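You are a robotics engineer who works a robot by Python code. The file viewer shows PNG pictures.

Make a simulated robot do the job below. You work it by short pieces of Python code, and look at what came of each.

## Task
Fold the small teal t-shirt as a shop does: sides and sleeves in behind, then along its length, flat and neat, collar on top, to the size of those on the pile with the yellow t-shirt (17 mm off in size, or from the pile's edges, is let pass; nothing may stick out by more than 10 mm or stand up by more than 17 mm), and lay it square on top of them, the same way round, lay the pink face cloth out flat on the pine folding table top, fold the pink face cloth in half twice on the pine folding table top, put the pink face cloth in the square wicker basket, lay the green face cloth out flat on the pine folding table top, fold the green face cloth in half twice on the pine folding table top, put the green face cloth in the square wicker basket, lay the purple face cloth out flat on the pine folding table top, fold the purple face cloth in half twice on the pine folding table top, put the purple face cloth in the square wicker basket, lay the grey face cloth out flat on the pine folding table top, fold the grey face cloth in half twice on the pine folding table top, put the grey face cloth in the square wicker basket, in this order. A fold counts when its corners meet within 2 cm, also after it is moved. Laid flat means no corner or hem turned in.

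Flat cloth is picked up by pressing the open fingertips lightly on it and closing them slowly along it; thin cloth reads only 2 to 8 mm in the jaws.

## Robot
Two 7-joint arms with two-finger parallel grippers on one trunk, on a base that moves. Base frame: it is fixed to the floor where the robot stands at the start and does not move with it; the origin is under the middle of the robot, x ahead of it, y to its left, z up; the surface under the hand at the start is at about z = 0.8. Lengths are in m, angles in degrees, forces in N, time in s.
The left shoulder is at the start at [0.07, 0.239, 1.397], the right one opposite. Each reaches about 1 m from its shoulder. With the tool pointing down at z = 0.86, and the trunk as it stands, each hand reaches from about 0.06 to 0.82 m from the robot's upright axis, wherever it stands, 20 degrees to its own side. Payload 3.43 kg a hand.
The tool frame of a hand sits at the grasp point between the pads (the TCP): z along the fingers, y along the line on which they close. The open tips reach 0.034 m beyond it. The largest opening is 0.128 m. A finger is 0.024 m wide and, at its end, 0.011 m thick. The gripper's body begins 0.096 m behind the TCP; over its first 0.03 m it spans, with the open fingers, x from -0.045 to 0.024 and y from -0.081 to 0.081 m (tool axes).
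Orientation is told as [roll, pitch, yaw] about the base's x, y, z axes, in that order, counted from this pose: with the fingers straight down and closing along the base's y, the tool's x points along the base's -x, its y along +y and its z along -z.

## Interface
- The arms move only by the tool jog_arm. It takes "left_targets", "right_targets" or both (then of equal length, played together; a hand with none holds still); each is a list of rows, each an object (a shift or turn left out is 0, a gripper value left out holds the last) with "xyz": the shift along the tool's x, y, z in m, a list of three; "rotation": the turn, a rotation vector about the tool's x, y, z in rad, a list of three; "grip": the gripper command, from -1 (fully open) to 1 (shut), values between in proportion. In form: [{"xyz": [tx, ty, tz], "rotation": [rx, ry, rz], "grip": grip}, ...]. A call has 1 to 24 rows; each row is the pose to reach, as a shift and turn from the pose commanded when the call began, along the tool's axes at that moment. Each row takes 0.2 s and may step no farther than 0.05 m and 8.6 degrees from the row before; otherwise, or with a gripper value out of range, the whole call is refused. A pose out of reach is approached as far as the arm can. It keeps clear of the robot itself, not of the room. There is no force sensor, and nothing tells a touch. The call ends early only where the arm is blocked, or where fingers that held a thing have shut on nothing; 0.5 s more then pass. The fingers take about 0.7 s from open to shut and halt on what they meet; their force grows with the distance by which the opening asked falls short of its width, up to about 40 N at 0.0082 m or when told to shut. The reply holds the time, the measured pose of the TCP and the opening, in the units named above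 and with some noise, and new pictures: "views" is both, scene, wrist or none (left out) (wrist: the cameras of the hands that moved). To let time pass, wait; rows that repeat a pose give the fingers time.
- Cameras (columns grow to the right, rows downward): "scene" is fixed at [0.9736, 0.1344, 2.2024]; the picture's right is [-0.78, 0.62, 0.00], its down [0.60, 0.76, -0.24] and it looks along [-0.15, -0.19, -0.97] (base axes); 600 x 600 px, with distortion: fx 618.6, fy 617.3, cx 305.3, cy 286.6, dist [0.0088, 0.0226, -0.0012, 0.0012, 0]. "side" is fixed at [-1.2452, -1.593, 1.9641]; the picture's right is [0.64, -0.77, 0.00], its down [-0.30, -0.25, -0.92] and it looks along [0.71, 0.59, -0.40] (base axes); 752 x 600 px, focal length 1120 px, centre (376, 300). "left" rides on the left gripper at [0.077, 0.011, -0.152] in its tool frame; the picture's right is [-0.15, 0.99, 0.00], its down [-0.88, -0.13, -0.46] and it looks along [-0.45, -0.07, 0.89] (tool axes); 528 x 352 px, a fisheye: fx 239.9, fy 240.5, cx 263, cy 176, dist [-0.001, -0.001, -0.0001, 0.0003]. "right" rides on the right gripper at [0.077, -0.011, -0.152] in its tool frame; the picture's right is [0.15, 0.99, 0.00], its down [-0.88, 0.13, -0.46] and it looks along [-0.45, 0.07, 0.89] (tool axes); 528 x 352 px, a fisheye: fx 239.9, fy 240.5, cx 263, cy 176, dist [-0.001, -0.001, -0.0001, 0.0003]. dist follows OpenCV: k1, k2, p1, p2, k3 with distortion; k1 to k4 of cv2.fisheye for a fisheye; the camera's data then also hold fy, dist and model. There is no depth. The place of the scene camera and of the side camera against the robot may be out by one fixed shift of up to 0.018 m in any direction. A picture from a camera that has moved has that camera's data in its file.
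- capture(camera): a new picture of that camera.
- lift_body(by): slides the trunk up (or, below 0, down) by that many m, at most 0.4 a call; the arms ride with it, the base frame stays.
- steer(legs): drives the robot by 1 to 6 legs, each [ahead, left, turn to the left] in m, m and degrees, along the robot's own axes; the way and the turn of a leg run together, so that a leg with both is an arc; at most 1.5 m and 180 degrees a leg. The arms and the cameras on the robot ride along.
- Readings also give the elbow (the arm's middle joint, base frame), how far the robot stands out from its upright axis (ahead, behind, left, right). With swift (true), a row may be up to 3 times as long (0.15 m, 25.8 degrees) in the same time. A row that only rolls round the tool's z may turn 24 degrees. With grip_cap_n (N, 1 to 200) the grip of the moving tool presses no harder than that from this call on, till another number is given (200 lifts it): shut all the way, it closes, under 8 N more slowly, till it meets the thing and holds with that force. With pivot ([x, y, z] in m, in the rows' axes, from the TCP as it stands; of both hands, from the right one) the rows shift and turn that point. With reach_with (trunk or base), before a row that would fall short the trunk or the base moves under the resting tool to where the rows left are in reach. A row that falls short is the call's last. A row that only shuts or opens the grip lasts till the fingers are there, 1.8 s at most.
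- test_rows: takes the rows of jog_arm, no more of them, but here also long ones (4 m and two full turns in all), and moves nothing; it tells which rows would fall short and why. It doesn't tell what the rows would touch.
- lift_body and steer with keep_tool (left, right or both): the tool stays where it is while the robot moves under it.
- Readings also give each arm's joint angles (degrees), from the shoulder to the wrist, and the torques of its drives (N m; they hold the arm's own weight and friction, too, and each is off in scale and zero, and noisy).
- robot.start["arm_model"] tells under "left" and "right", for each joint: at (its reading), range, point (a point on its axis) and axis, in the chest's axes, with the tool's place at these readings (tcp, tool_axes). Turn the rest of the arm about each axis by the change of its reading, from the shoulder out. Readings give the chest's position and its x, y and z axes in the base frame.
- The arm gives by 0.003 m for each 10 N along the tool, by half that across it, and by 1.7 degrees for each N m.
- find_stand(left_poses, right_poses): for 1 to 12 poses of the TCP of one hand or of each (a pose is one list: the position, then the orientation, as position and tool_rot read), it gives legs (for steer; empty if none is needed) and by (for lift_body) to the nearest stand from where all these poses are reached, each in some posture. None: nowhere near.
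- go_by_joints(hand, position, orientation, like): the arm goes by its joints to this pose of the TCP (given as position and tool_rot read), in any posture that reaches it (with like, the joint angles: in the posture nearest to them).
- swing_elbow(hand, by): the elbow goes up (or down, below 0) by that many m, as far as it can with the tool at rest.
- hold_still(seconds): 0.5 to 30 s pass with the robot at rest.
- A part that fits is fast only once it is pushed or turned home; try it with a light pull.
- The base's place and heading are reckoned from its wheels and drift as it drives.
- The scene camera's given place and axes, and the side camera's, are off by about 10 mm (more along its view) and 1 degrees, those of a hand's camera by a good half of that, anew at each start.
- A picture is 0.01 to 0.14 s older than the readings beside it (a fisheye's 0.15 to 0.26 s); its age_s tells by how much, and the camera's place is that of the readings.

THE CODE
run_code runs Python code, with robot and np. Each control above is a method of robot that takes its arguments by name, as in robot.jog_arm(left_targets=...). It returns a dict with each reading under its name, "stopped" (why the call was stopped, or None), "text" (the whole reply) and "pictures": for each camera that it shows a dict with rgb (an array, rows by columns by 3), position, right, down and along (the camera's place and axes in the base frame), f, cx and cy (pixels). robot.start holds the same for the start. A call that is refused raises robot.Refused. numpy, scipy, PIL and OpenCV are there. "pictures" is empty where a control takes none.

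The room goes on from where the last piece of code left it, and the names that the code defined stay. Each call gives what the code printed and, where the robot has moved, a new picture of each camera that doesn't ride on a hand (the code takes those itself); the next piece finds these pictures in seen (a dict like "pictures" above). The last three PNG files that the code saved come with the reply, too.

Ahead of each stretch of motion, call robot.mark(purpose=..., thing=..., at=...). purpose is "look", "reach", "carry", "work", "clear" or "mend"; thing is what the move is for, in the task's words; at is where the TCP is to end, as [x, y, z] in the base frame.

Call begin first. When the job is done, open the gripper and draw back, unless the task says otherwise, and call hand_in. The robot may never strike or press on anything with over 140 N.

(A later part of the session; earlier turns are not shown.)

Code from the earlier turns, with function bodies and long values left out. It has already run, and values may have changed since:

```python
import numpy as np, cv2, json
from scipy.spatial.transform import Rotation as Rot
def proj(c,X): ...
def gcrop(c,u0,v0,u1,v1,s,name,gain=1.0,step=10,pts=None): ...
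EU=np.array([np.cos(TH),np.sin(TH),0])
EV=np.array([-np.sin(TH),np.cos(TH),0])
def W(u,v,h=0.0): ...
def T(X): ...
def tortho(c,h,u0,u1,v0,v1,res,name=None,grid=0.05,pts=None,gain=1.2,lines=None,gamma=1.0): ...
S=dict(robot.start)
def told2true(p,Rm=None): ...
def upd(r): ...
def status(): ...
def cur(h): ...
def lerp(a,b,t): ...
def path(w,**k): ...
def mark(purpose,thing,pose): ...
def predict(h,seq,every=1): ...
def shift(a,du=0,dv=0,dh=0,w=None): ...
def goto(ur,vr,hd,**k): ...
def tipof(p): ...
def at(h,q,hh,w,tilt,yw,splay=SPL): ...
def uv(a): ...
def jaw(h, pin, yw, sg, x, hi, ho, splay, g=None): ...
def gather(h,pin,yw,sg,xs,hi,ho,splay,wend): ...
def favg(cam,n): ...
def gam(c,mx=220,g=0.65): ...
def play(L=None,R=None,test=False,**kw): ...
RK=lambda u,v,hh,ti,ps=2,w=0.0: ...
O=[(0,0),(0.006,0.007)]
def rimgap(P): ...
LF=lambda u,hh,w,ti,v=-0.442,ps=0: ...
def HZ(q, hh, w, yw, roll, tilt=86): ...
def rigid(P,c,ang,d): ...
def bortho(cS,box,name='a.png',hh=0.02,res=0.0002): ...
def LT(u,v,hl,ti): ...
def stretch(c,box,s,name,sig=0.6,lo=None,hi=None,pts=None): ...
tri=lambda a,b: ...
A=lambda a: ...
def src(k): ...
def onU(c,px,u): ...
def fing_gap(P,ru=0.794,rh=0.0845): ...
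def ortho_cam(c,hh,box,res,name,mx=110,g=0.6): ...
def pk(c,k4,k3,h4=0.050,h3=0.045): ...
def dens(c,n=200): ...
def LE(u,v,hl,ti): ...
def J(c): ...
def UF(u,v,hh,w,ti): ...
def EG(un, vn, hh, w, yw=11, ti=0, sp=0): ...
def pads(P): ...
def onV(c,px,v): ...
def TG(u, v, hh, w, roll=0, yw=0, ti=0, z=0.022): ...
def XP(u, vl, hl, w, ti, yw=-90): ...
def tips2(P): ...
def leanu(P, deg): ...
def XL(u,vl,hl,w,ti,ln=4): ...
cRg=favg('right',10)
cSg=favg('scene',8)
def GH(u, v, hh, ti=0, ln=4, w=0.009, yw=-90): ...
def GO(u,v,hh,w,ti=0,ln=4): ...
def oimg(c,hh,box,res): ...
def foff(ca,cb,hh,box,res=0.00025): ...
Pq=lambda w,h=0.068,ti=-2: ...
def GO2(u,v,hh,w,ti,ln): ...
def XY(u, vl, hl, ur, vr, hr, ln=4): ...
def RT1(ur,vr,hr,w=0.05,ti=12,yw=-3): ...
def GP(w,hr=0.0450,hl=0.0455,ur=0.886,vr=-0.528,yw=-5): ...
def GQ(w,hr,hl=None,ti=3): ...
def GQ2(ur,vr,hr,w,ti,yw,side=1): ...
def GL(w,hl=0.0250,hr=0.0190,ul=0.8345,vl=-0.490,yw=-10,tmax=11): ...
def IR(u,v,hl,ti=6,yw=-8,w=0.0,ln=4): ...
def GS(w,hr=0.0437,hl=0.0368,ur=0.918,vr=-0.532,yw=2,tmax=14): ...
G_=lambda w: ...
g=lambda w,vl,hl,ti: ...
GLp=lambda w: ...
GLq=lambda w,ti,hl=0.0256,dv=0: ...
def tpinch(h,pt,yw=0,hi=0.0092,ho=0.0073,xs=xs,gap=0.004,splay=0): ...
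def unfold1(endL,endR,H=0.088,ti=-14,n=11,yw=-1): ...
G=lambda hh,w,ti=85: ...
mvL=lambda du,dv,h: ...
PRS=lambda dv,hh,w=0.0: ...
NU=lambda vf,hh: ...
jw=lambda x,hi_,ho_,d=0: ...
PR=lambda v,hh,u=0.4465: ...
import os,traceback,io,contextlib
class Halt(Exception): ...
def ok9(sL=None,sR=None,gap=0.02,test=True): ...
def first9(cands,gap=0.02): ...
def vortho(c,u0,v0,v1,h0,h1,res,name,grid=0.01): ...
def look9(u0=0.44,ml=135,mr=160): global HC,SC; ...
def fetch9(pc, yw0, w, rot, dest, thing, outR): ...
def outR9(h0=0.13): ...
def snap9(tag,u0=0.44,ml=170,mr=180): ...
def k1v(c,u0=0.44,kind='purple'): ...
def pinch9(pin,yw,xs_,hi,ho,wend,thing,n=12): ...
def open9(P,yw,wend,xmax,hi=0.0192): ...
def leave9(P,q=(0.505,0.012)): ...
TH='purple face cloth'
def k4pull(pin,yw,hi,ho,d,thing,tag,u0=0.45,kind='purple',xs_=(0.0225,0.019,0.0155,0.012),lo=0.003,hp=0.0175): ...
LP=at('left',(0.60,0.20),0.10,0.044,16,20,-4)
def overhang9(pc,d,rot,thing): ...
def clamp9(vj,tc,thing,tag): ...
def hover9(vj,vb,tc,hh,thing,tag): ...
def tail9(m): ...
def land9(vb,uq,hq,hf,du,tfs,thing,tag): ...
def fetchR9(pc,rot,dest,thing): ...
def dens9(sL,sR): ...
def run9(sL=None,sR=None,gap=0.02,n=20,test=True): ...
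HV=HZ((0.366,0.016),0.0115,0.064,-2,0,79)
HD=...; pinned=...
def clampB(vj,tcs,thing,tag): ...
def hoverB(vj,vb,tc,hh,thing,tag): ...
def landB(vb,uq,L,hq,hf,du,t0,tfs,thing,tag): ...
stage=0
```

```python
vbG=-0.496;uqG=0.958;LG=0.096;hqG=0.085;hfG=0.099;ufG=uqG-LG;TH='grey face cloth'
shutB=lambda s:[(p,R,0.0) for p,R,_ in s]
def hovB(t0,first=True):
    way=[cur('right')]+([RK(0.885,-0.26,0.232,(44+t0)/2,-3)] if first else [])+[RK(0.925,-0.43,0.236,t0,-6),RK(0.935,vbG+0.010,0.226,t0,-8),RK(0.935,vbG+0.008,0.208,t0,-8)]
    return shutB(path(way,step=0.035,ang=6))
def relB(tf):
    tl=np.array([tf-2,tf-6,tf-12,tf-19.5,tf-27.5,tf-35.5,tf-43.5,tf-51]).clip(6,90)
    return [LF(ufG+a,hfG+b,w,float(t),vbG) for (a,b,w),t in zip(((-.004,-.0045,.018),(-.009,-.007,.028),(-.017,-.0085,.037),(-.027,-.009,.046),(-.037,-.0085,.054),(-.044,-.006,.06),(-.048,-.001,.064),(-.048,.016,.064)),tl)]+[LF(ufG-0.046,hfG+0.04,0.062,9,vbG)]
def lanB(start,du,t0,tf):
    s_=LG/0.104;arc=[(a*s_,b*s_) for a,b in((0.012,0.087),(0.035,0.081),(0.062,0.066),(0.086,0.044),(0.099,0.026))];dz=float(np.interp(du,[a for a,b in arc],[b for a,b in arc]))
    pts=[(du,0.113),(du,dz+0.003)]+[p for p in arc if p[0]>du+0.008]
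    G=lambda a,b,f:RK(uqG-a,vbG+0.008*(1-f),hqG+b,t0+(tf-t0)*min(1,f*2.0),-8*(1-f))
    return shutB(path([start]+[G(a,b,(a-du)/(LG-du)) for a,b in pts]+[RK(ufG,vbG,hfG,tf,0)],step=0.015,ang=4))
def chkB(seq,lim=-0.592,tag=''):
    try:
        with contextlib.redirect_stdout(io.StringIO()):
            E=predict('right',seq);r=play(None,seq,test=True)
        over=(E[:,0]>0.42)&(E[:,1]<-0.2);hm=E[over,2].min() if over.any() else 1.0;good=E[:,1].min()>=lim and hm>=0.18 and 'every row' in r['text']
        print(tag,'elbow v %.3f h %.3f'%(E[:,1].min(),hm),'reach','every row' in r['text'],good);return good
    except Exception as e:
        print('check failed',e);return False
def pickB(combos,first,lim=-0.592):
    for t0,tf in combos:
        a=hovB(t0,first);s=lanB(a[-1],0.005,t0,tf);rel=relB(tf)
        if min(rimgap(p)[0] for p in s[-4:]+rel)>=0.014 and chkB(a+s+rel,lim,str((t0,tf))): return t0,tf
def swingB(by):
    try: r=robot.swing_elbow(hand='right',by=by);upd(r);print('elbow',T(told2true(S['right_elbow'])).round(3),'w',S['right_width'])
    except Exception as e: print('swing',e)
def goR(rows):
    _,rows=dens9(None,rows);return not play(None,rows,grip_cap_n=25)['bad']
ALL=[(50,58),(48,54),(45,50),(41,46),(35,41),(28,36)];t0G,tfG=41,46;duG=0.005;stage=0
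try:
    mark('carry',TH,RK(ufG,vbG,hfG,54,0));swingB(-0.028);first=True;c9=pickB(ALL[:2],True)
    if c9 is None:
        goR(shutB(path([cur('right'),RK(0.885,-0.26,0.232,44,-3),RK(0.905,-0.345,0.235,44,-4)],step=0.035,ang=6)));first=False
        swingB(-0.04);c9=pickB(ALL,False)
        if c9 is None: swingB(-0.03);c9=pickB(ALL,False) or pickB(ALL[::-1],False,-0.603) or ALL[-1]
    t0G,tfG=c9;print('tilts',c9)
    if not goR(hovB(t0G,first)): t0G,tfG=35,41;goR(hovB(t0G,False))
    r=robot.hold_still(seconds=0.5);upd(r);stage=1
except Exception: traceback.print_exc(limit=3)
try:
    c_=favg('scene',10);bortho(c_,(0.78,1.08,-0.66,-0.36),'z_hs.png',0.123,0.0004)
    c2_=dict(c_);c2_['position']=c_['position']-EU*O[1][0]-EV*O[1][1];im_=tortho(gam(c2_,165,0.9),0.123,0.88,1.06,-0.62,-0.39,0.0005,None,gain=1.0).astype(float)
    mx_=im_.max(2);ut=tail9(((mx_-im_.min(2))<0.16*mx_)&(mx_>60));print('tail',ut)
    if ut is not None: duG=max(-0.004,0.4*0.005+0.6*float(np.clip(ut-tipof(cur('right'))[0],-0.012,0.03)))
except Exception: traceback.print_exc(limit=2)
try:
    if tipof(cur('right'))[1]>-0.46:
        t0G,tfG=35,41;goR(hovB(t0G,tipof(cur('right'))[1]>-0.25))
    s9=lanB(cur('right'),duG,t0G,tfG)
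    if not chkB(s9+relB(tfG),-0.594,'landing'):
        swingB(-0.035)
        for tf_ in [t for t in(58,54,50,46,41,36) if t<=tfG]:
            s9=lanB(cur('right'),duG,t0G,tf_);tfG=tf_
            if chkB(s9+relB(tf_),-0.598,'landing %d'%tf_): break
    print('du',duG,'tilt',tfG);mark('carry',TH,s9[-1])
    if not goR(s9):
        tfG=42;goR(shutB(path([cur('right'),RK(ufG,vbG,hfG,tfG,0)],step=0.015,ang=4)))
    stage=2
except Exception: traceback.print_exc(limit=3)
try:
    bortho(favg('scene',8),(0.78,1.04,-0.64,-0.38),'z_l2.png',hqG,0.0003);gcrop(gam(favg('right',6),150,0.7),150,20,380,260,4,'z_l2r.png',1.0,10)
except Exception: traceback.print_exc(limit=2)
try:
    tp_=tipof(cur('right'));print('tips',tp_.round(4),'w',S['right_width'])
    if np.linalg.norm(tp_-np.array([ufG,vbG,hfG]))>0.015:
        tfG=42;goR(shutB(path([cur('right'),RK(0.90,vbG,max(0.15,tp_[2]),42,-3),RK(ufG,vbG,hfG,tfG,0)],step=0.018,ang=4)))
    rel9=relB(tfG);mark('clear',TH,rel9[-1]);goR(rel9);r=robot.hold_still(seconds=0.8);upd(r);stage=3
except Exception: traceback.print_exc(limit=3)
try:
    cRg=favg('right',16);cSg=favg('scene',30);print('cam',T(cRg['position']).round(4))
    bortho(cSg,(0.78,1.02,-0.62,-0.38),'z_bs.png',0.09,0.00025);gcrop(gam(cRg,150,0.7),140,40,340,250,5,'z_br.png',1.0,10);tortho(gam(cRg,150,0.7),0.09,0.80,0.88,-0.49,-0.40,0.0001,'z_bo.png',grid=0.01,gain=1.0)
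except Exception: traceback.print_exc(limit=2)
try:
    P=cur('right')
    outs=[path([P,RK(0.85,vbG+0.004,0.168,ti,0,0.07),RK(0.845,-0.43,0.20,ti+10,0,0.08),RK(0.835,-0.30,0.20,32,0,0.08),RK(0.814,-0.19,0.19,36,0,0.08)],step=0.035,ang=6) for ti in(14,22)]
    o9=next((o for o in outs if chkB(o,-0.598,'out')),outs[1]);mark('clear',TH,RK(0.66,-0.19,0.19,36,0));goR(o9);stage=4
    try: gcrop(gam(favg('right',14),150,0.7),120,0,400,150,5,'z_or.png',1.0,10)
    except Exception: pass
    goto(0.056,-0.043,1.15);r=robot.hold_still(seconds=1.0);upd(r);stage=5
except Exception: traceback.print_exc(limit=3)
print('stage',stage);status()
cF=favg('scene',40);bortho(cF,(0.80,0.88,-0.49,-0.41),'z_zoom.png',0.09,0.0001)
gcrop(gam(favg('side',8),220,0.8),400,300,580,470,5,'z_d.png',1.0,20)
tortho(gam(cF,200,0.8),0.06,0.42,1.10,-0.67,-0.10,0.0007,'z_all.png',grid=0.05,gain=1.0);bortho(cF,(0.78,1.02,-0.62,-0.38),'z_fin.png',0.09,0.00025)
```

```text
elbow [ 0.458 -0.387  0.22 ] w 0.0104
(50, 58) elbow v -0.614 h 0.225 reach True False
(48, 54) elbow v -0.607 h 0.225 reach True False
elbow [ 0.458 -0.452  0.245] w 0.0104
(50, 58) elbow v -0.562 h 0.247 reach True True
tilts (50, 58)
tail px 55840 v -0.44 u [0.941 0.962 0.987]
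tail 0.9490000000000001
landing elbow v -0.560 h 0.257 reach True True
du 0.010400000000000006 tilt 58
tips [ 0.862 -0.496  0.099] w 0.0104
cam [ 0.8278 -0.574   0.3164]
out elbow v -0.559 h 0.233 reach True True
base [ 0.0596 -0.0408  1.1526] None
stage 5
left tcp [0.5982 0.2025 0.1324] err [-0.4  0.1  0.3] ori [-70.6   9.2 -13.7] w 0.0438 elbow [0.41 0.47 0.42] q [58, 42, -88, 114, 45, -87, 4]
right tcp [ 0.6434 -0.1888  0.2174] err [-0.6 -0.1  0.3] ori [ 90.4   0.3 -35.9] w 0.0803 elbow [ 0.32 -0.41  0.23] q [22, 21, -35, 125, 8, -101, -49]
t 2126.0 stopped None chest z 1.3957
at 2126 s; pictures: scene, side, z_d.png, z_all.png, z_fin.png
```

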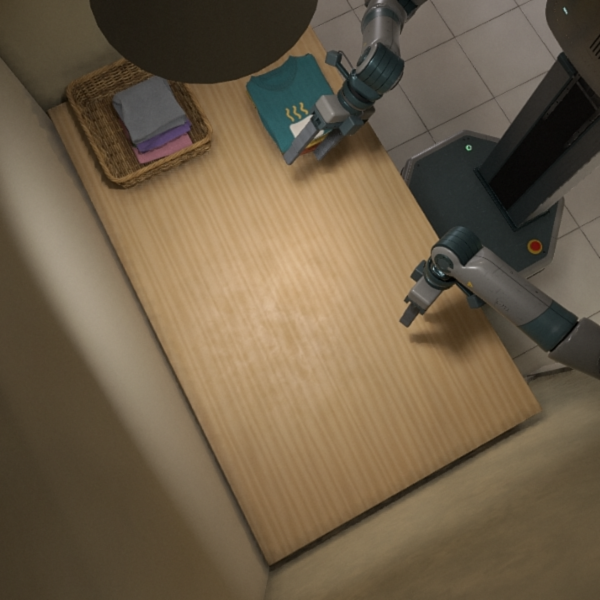

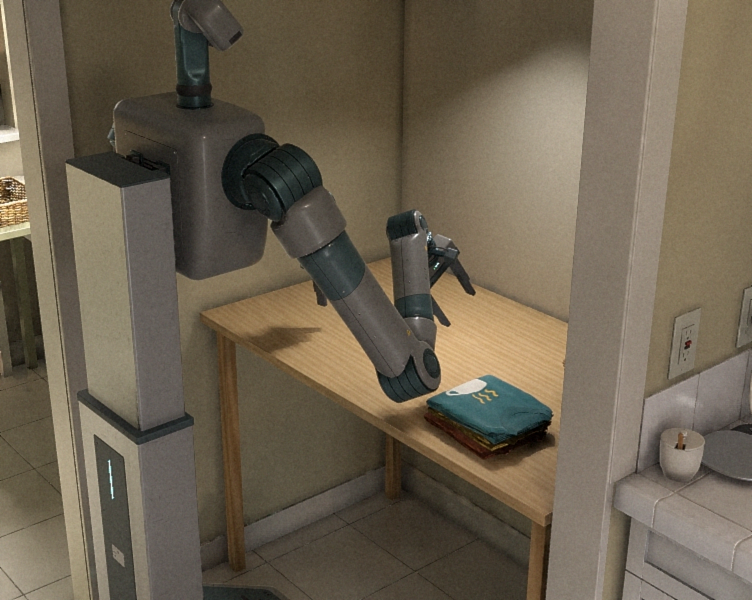

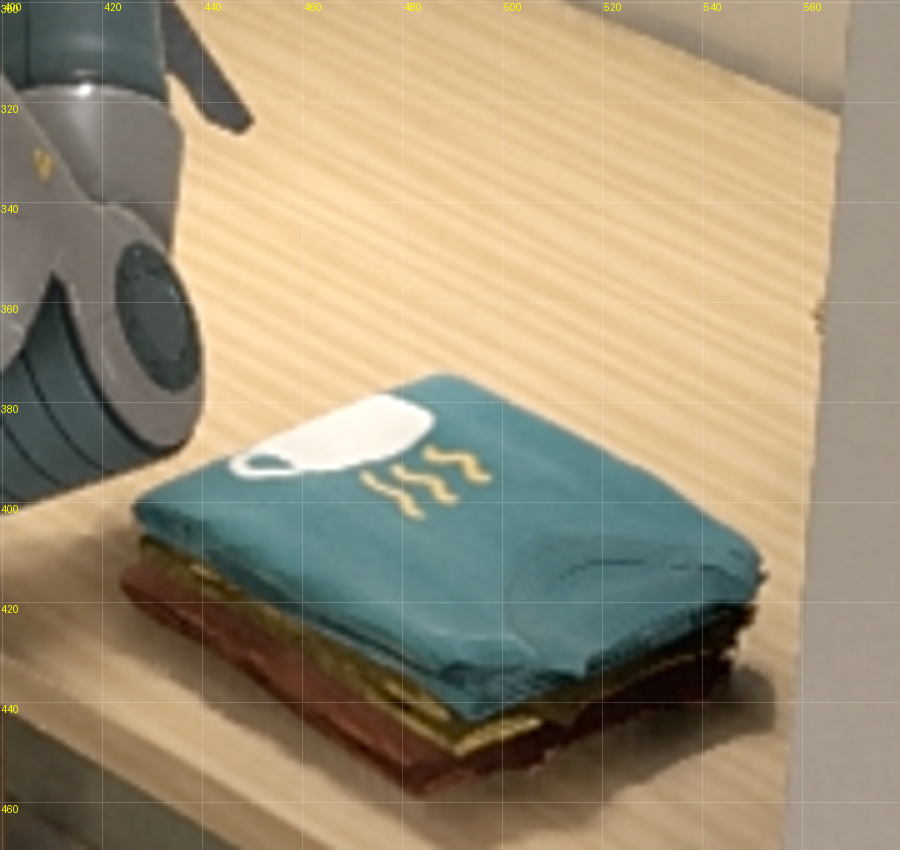

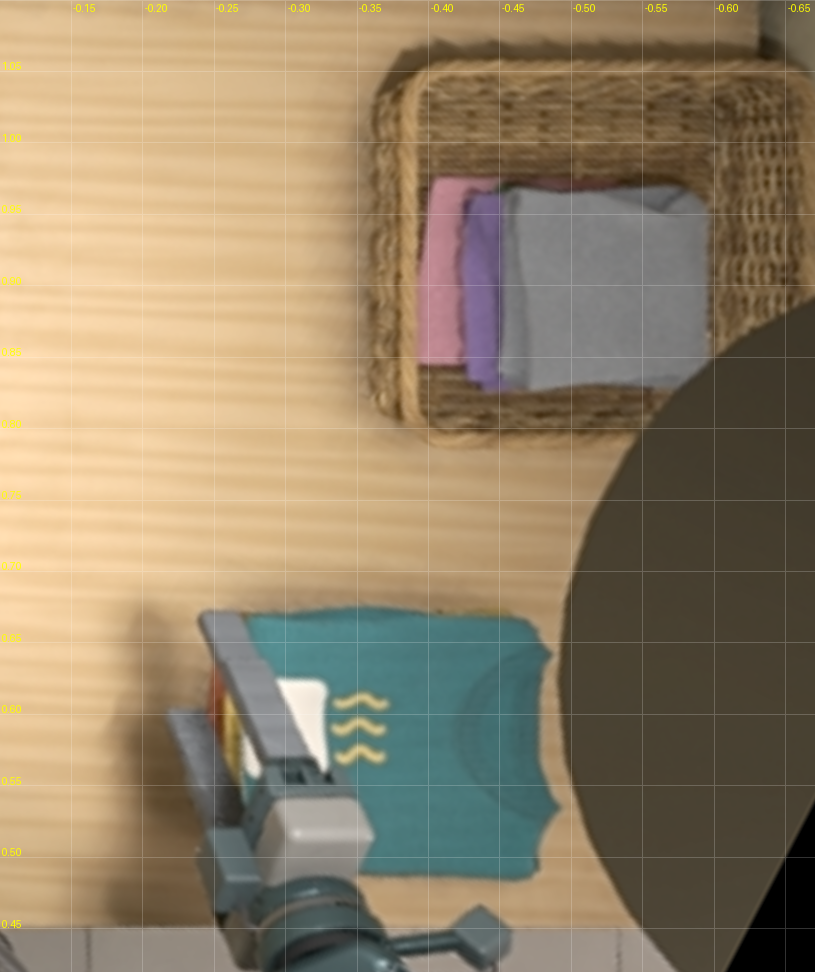

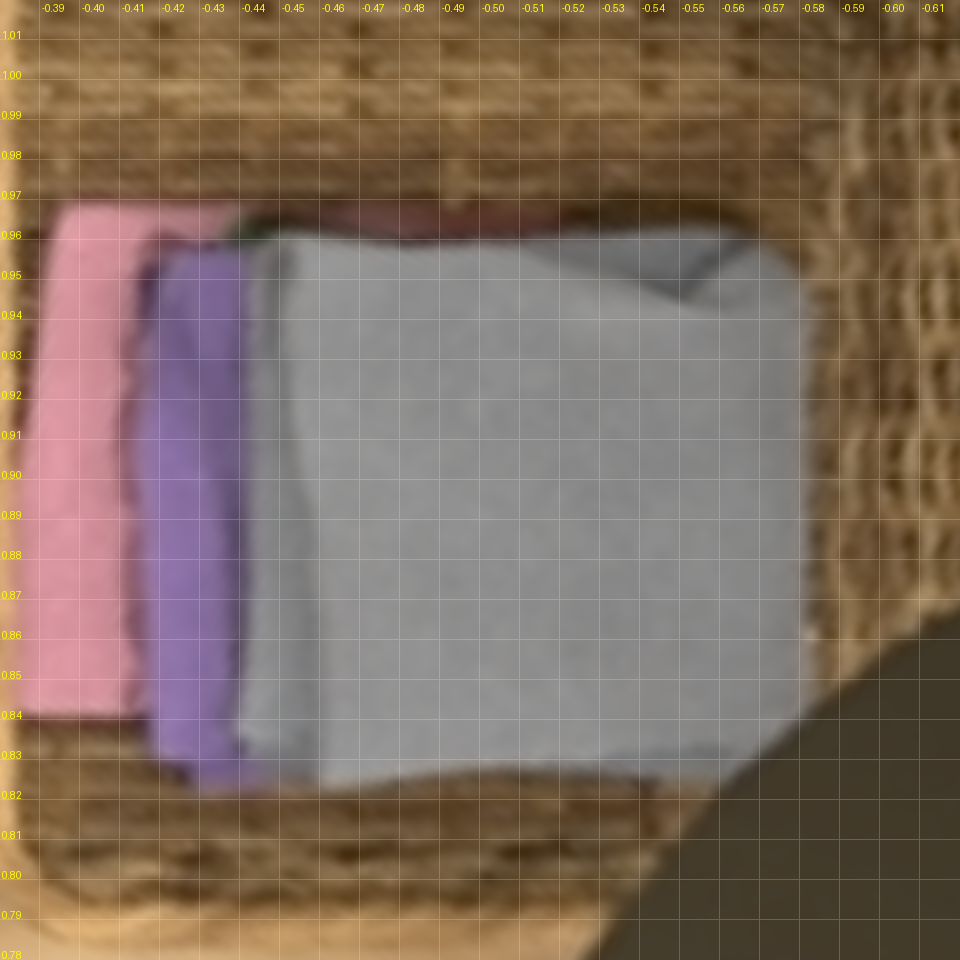

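View /workdir/runs/start0/z_bo.png

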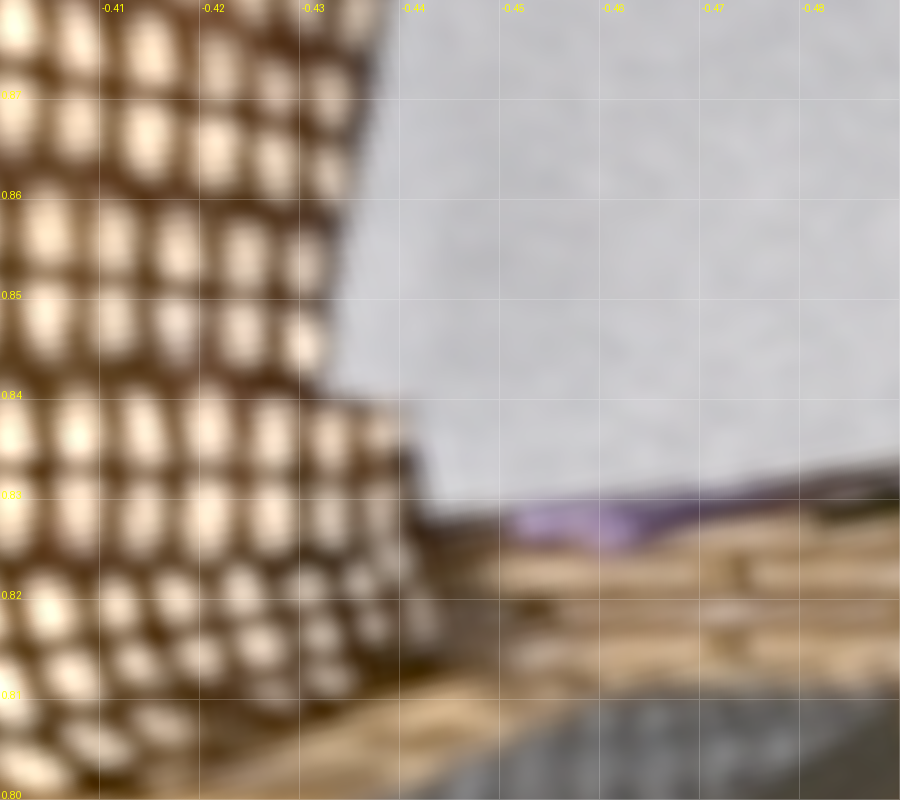

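View /workdir/runs/start0/z_zoom.png

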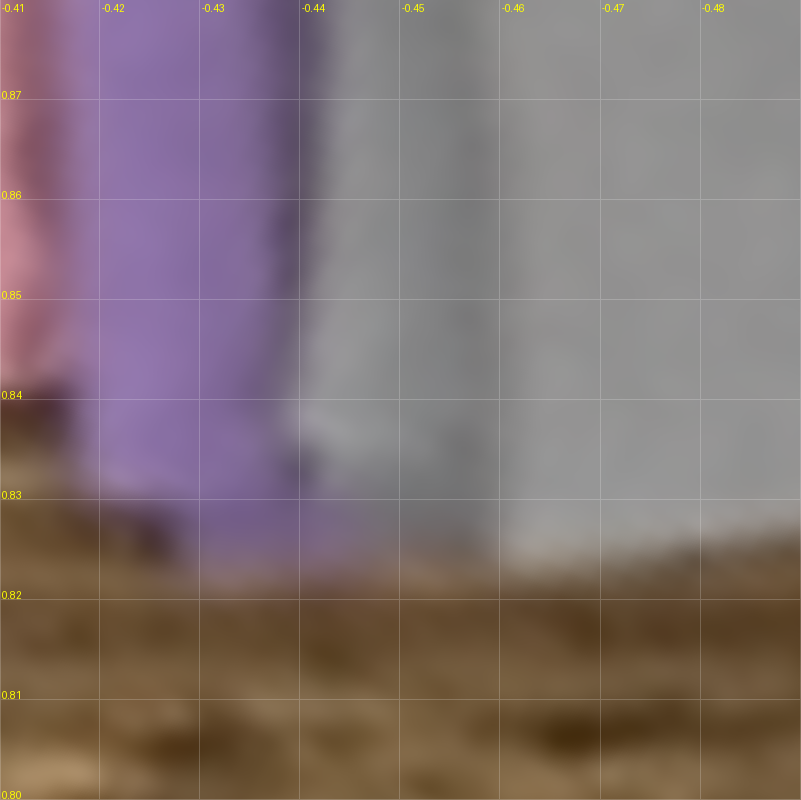

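View /workdir/runs/start0/z_br.png

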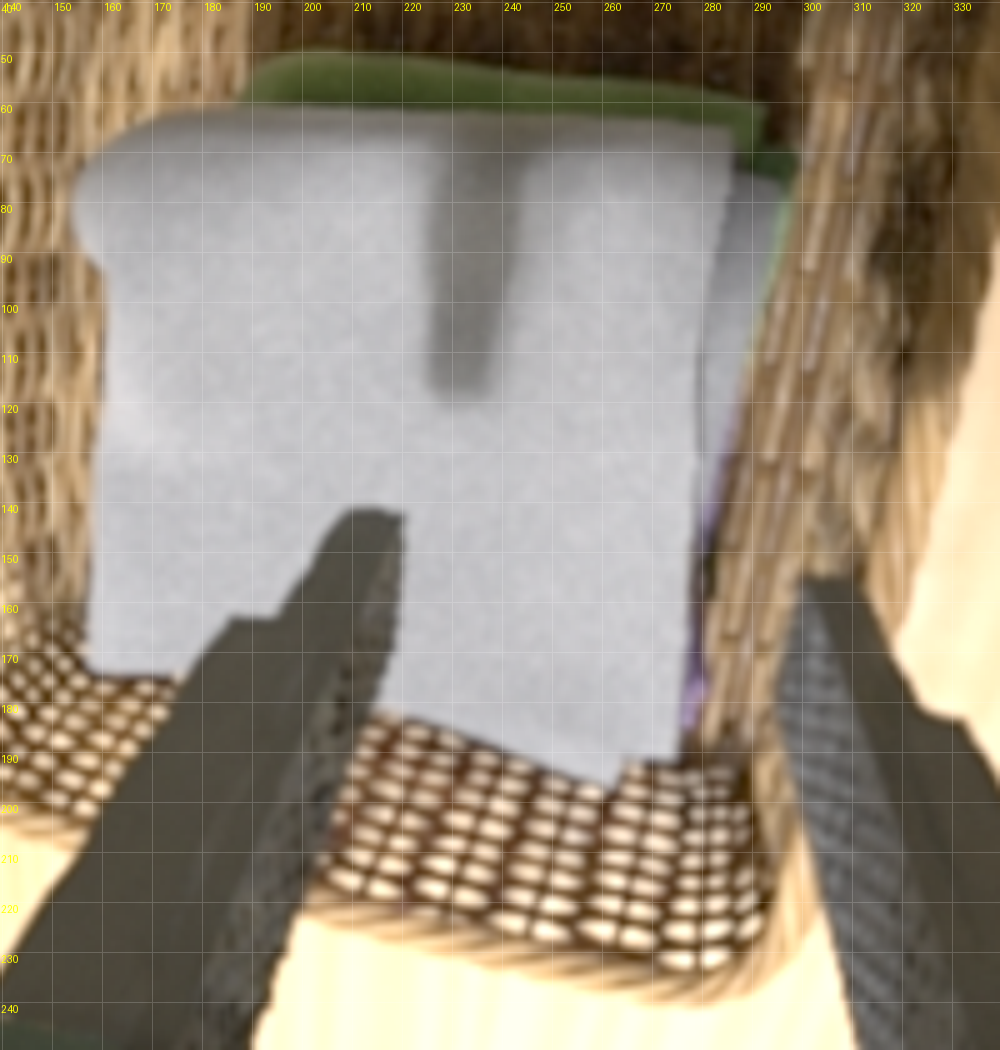

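Request:
hand_in()

```text
Handed in.
```

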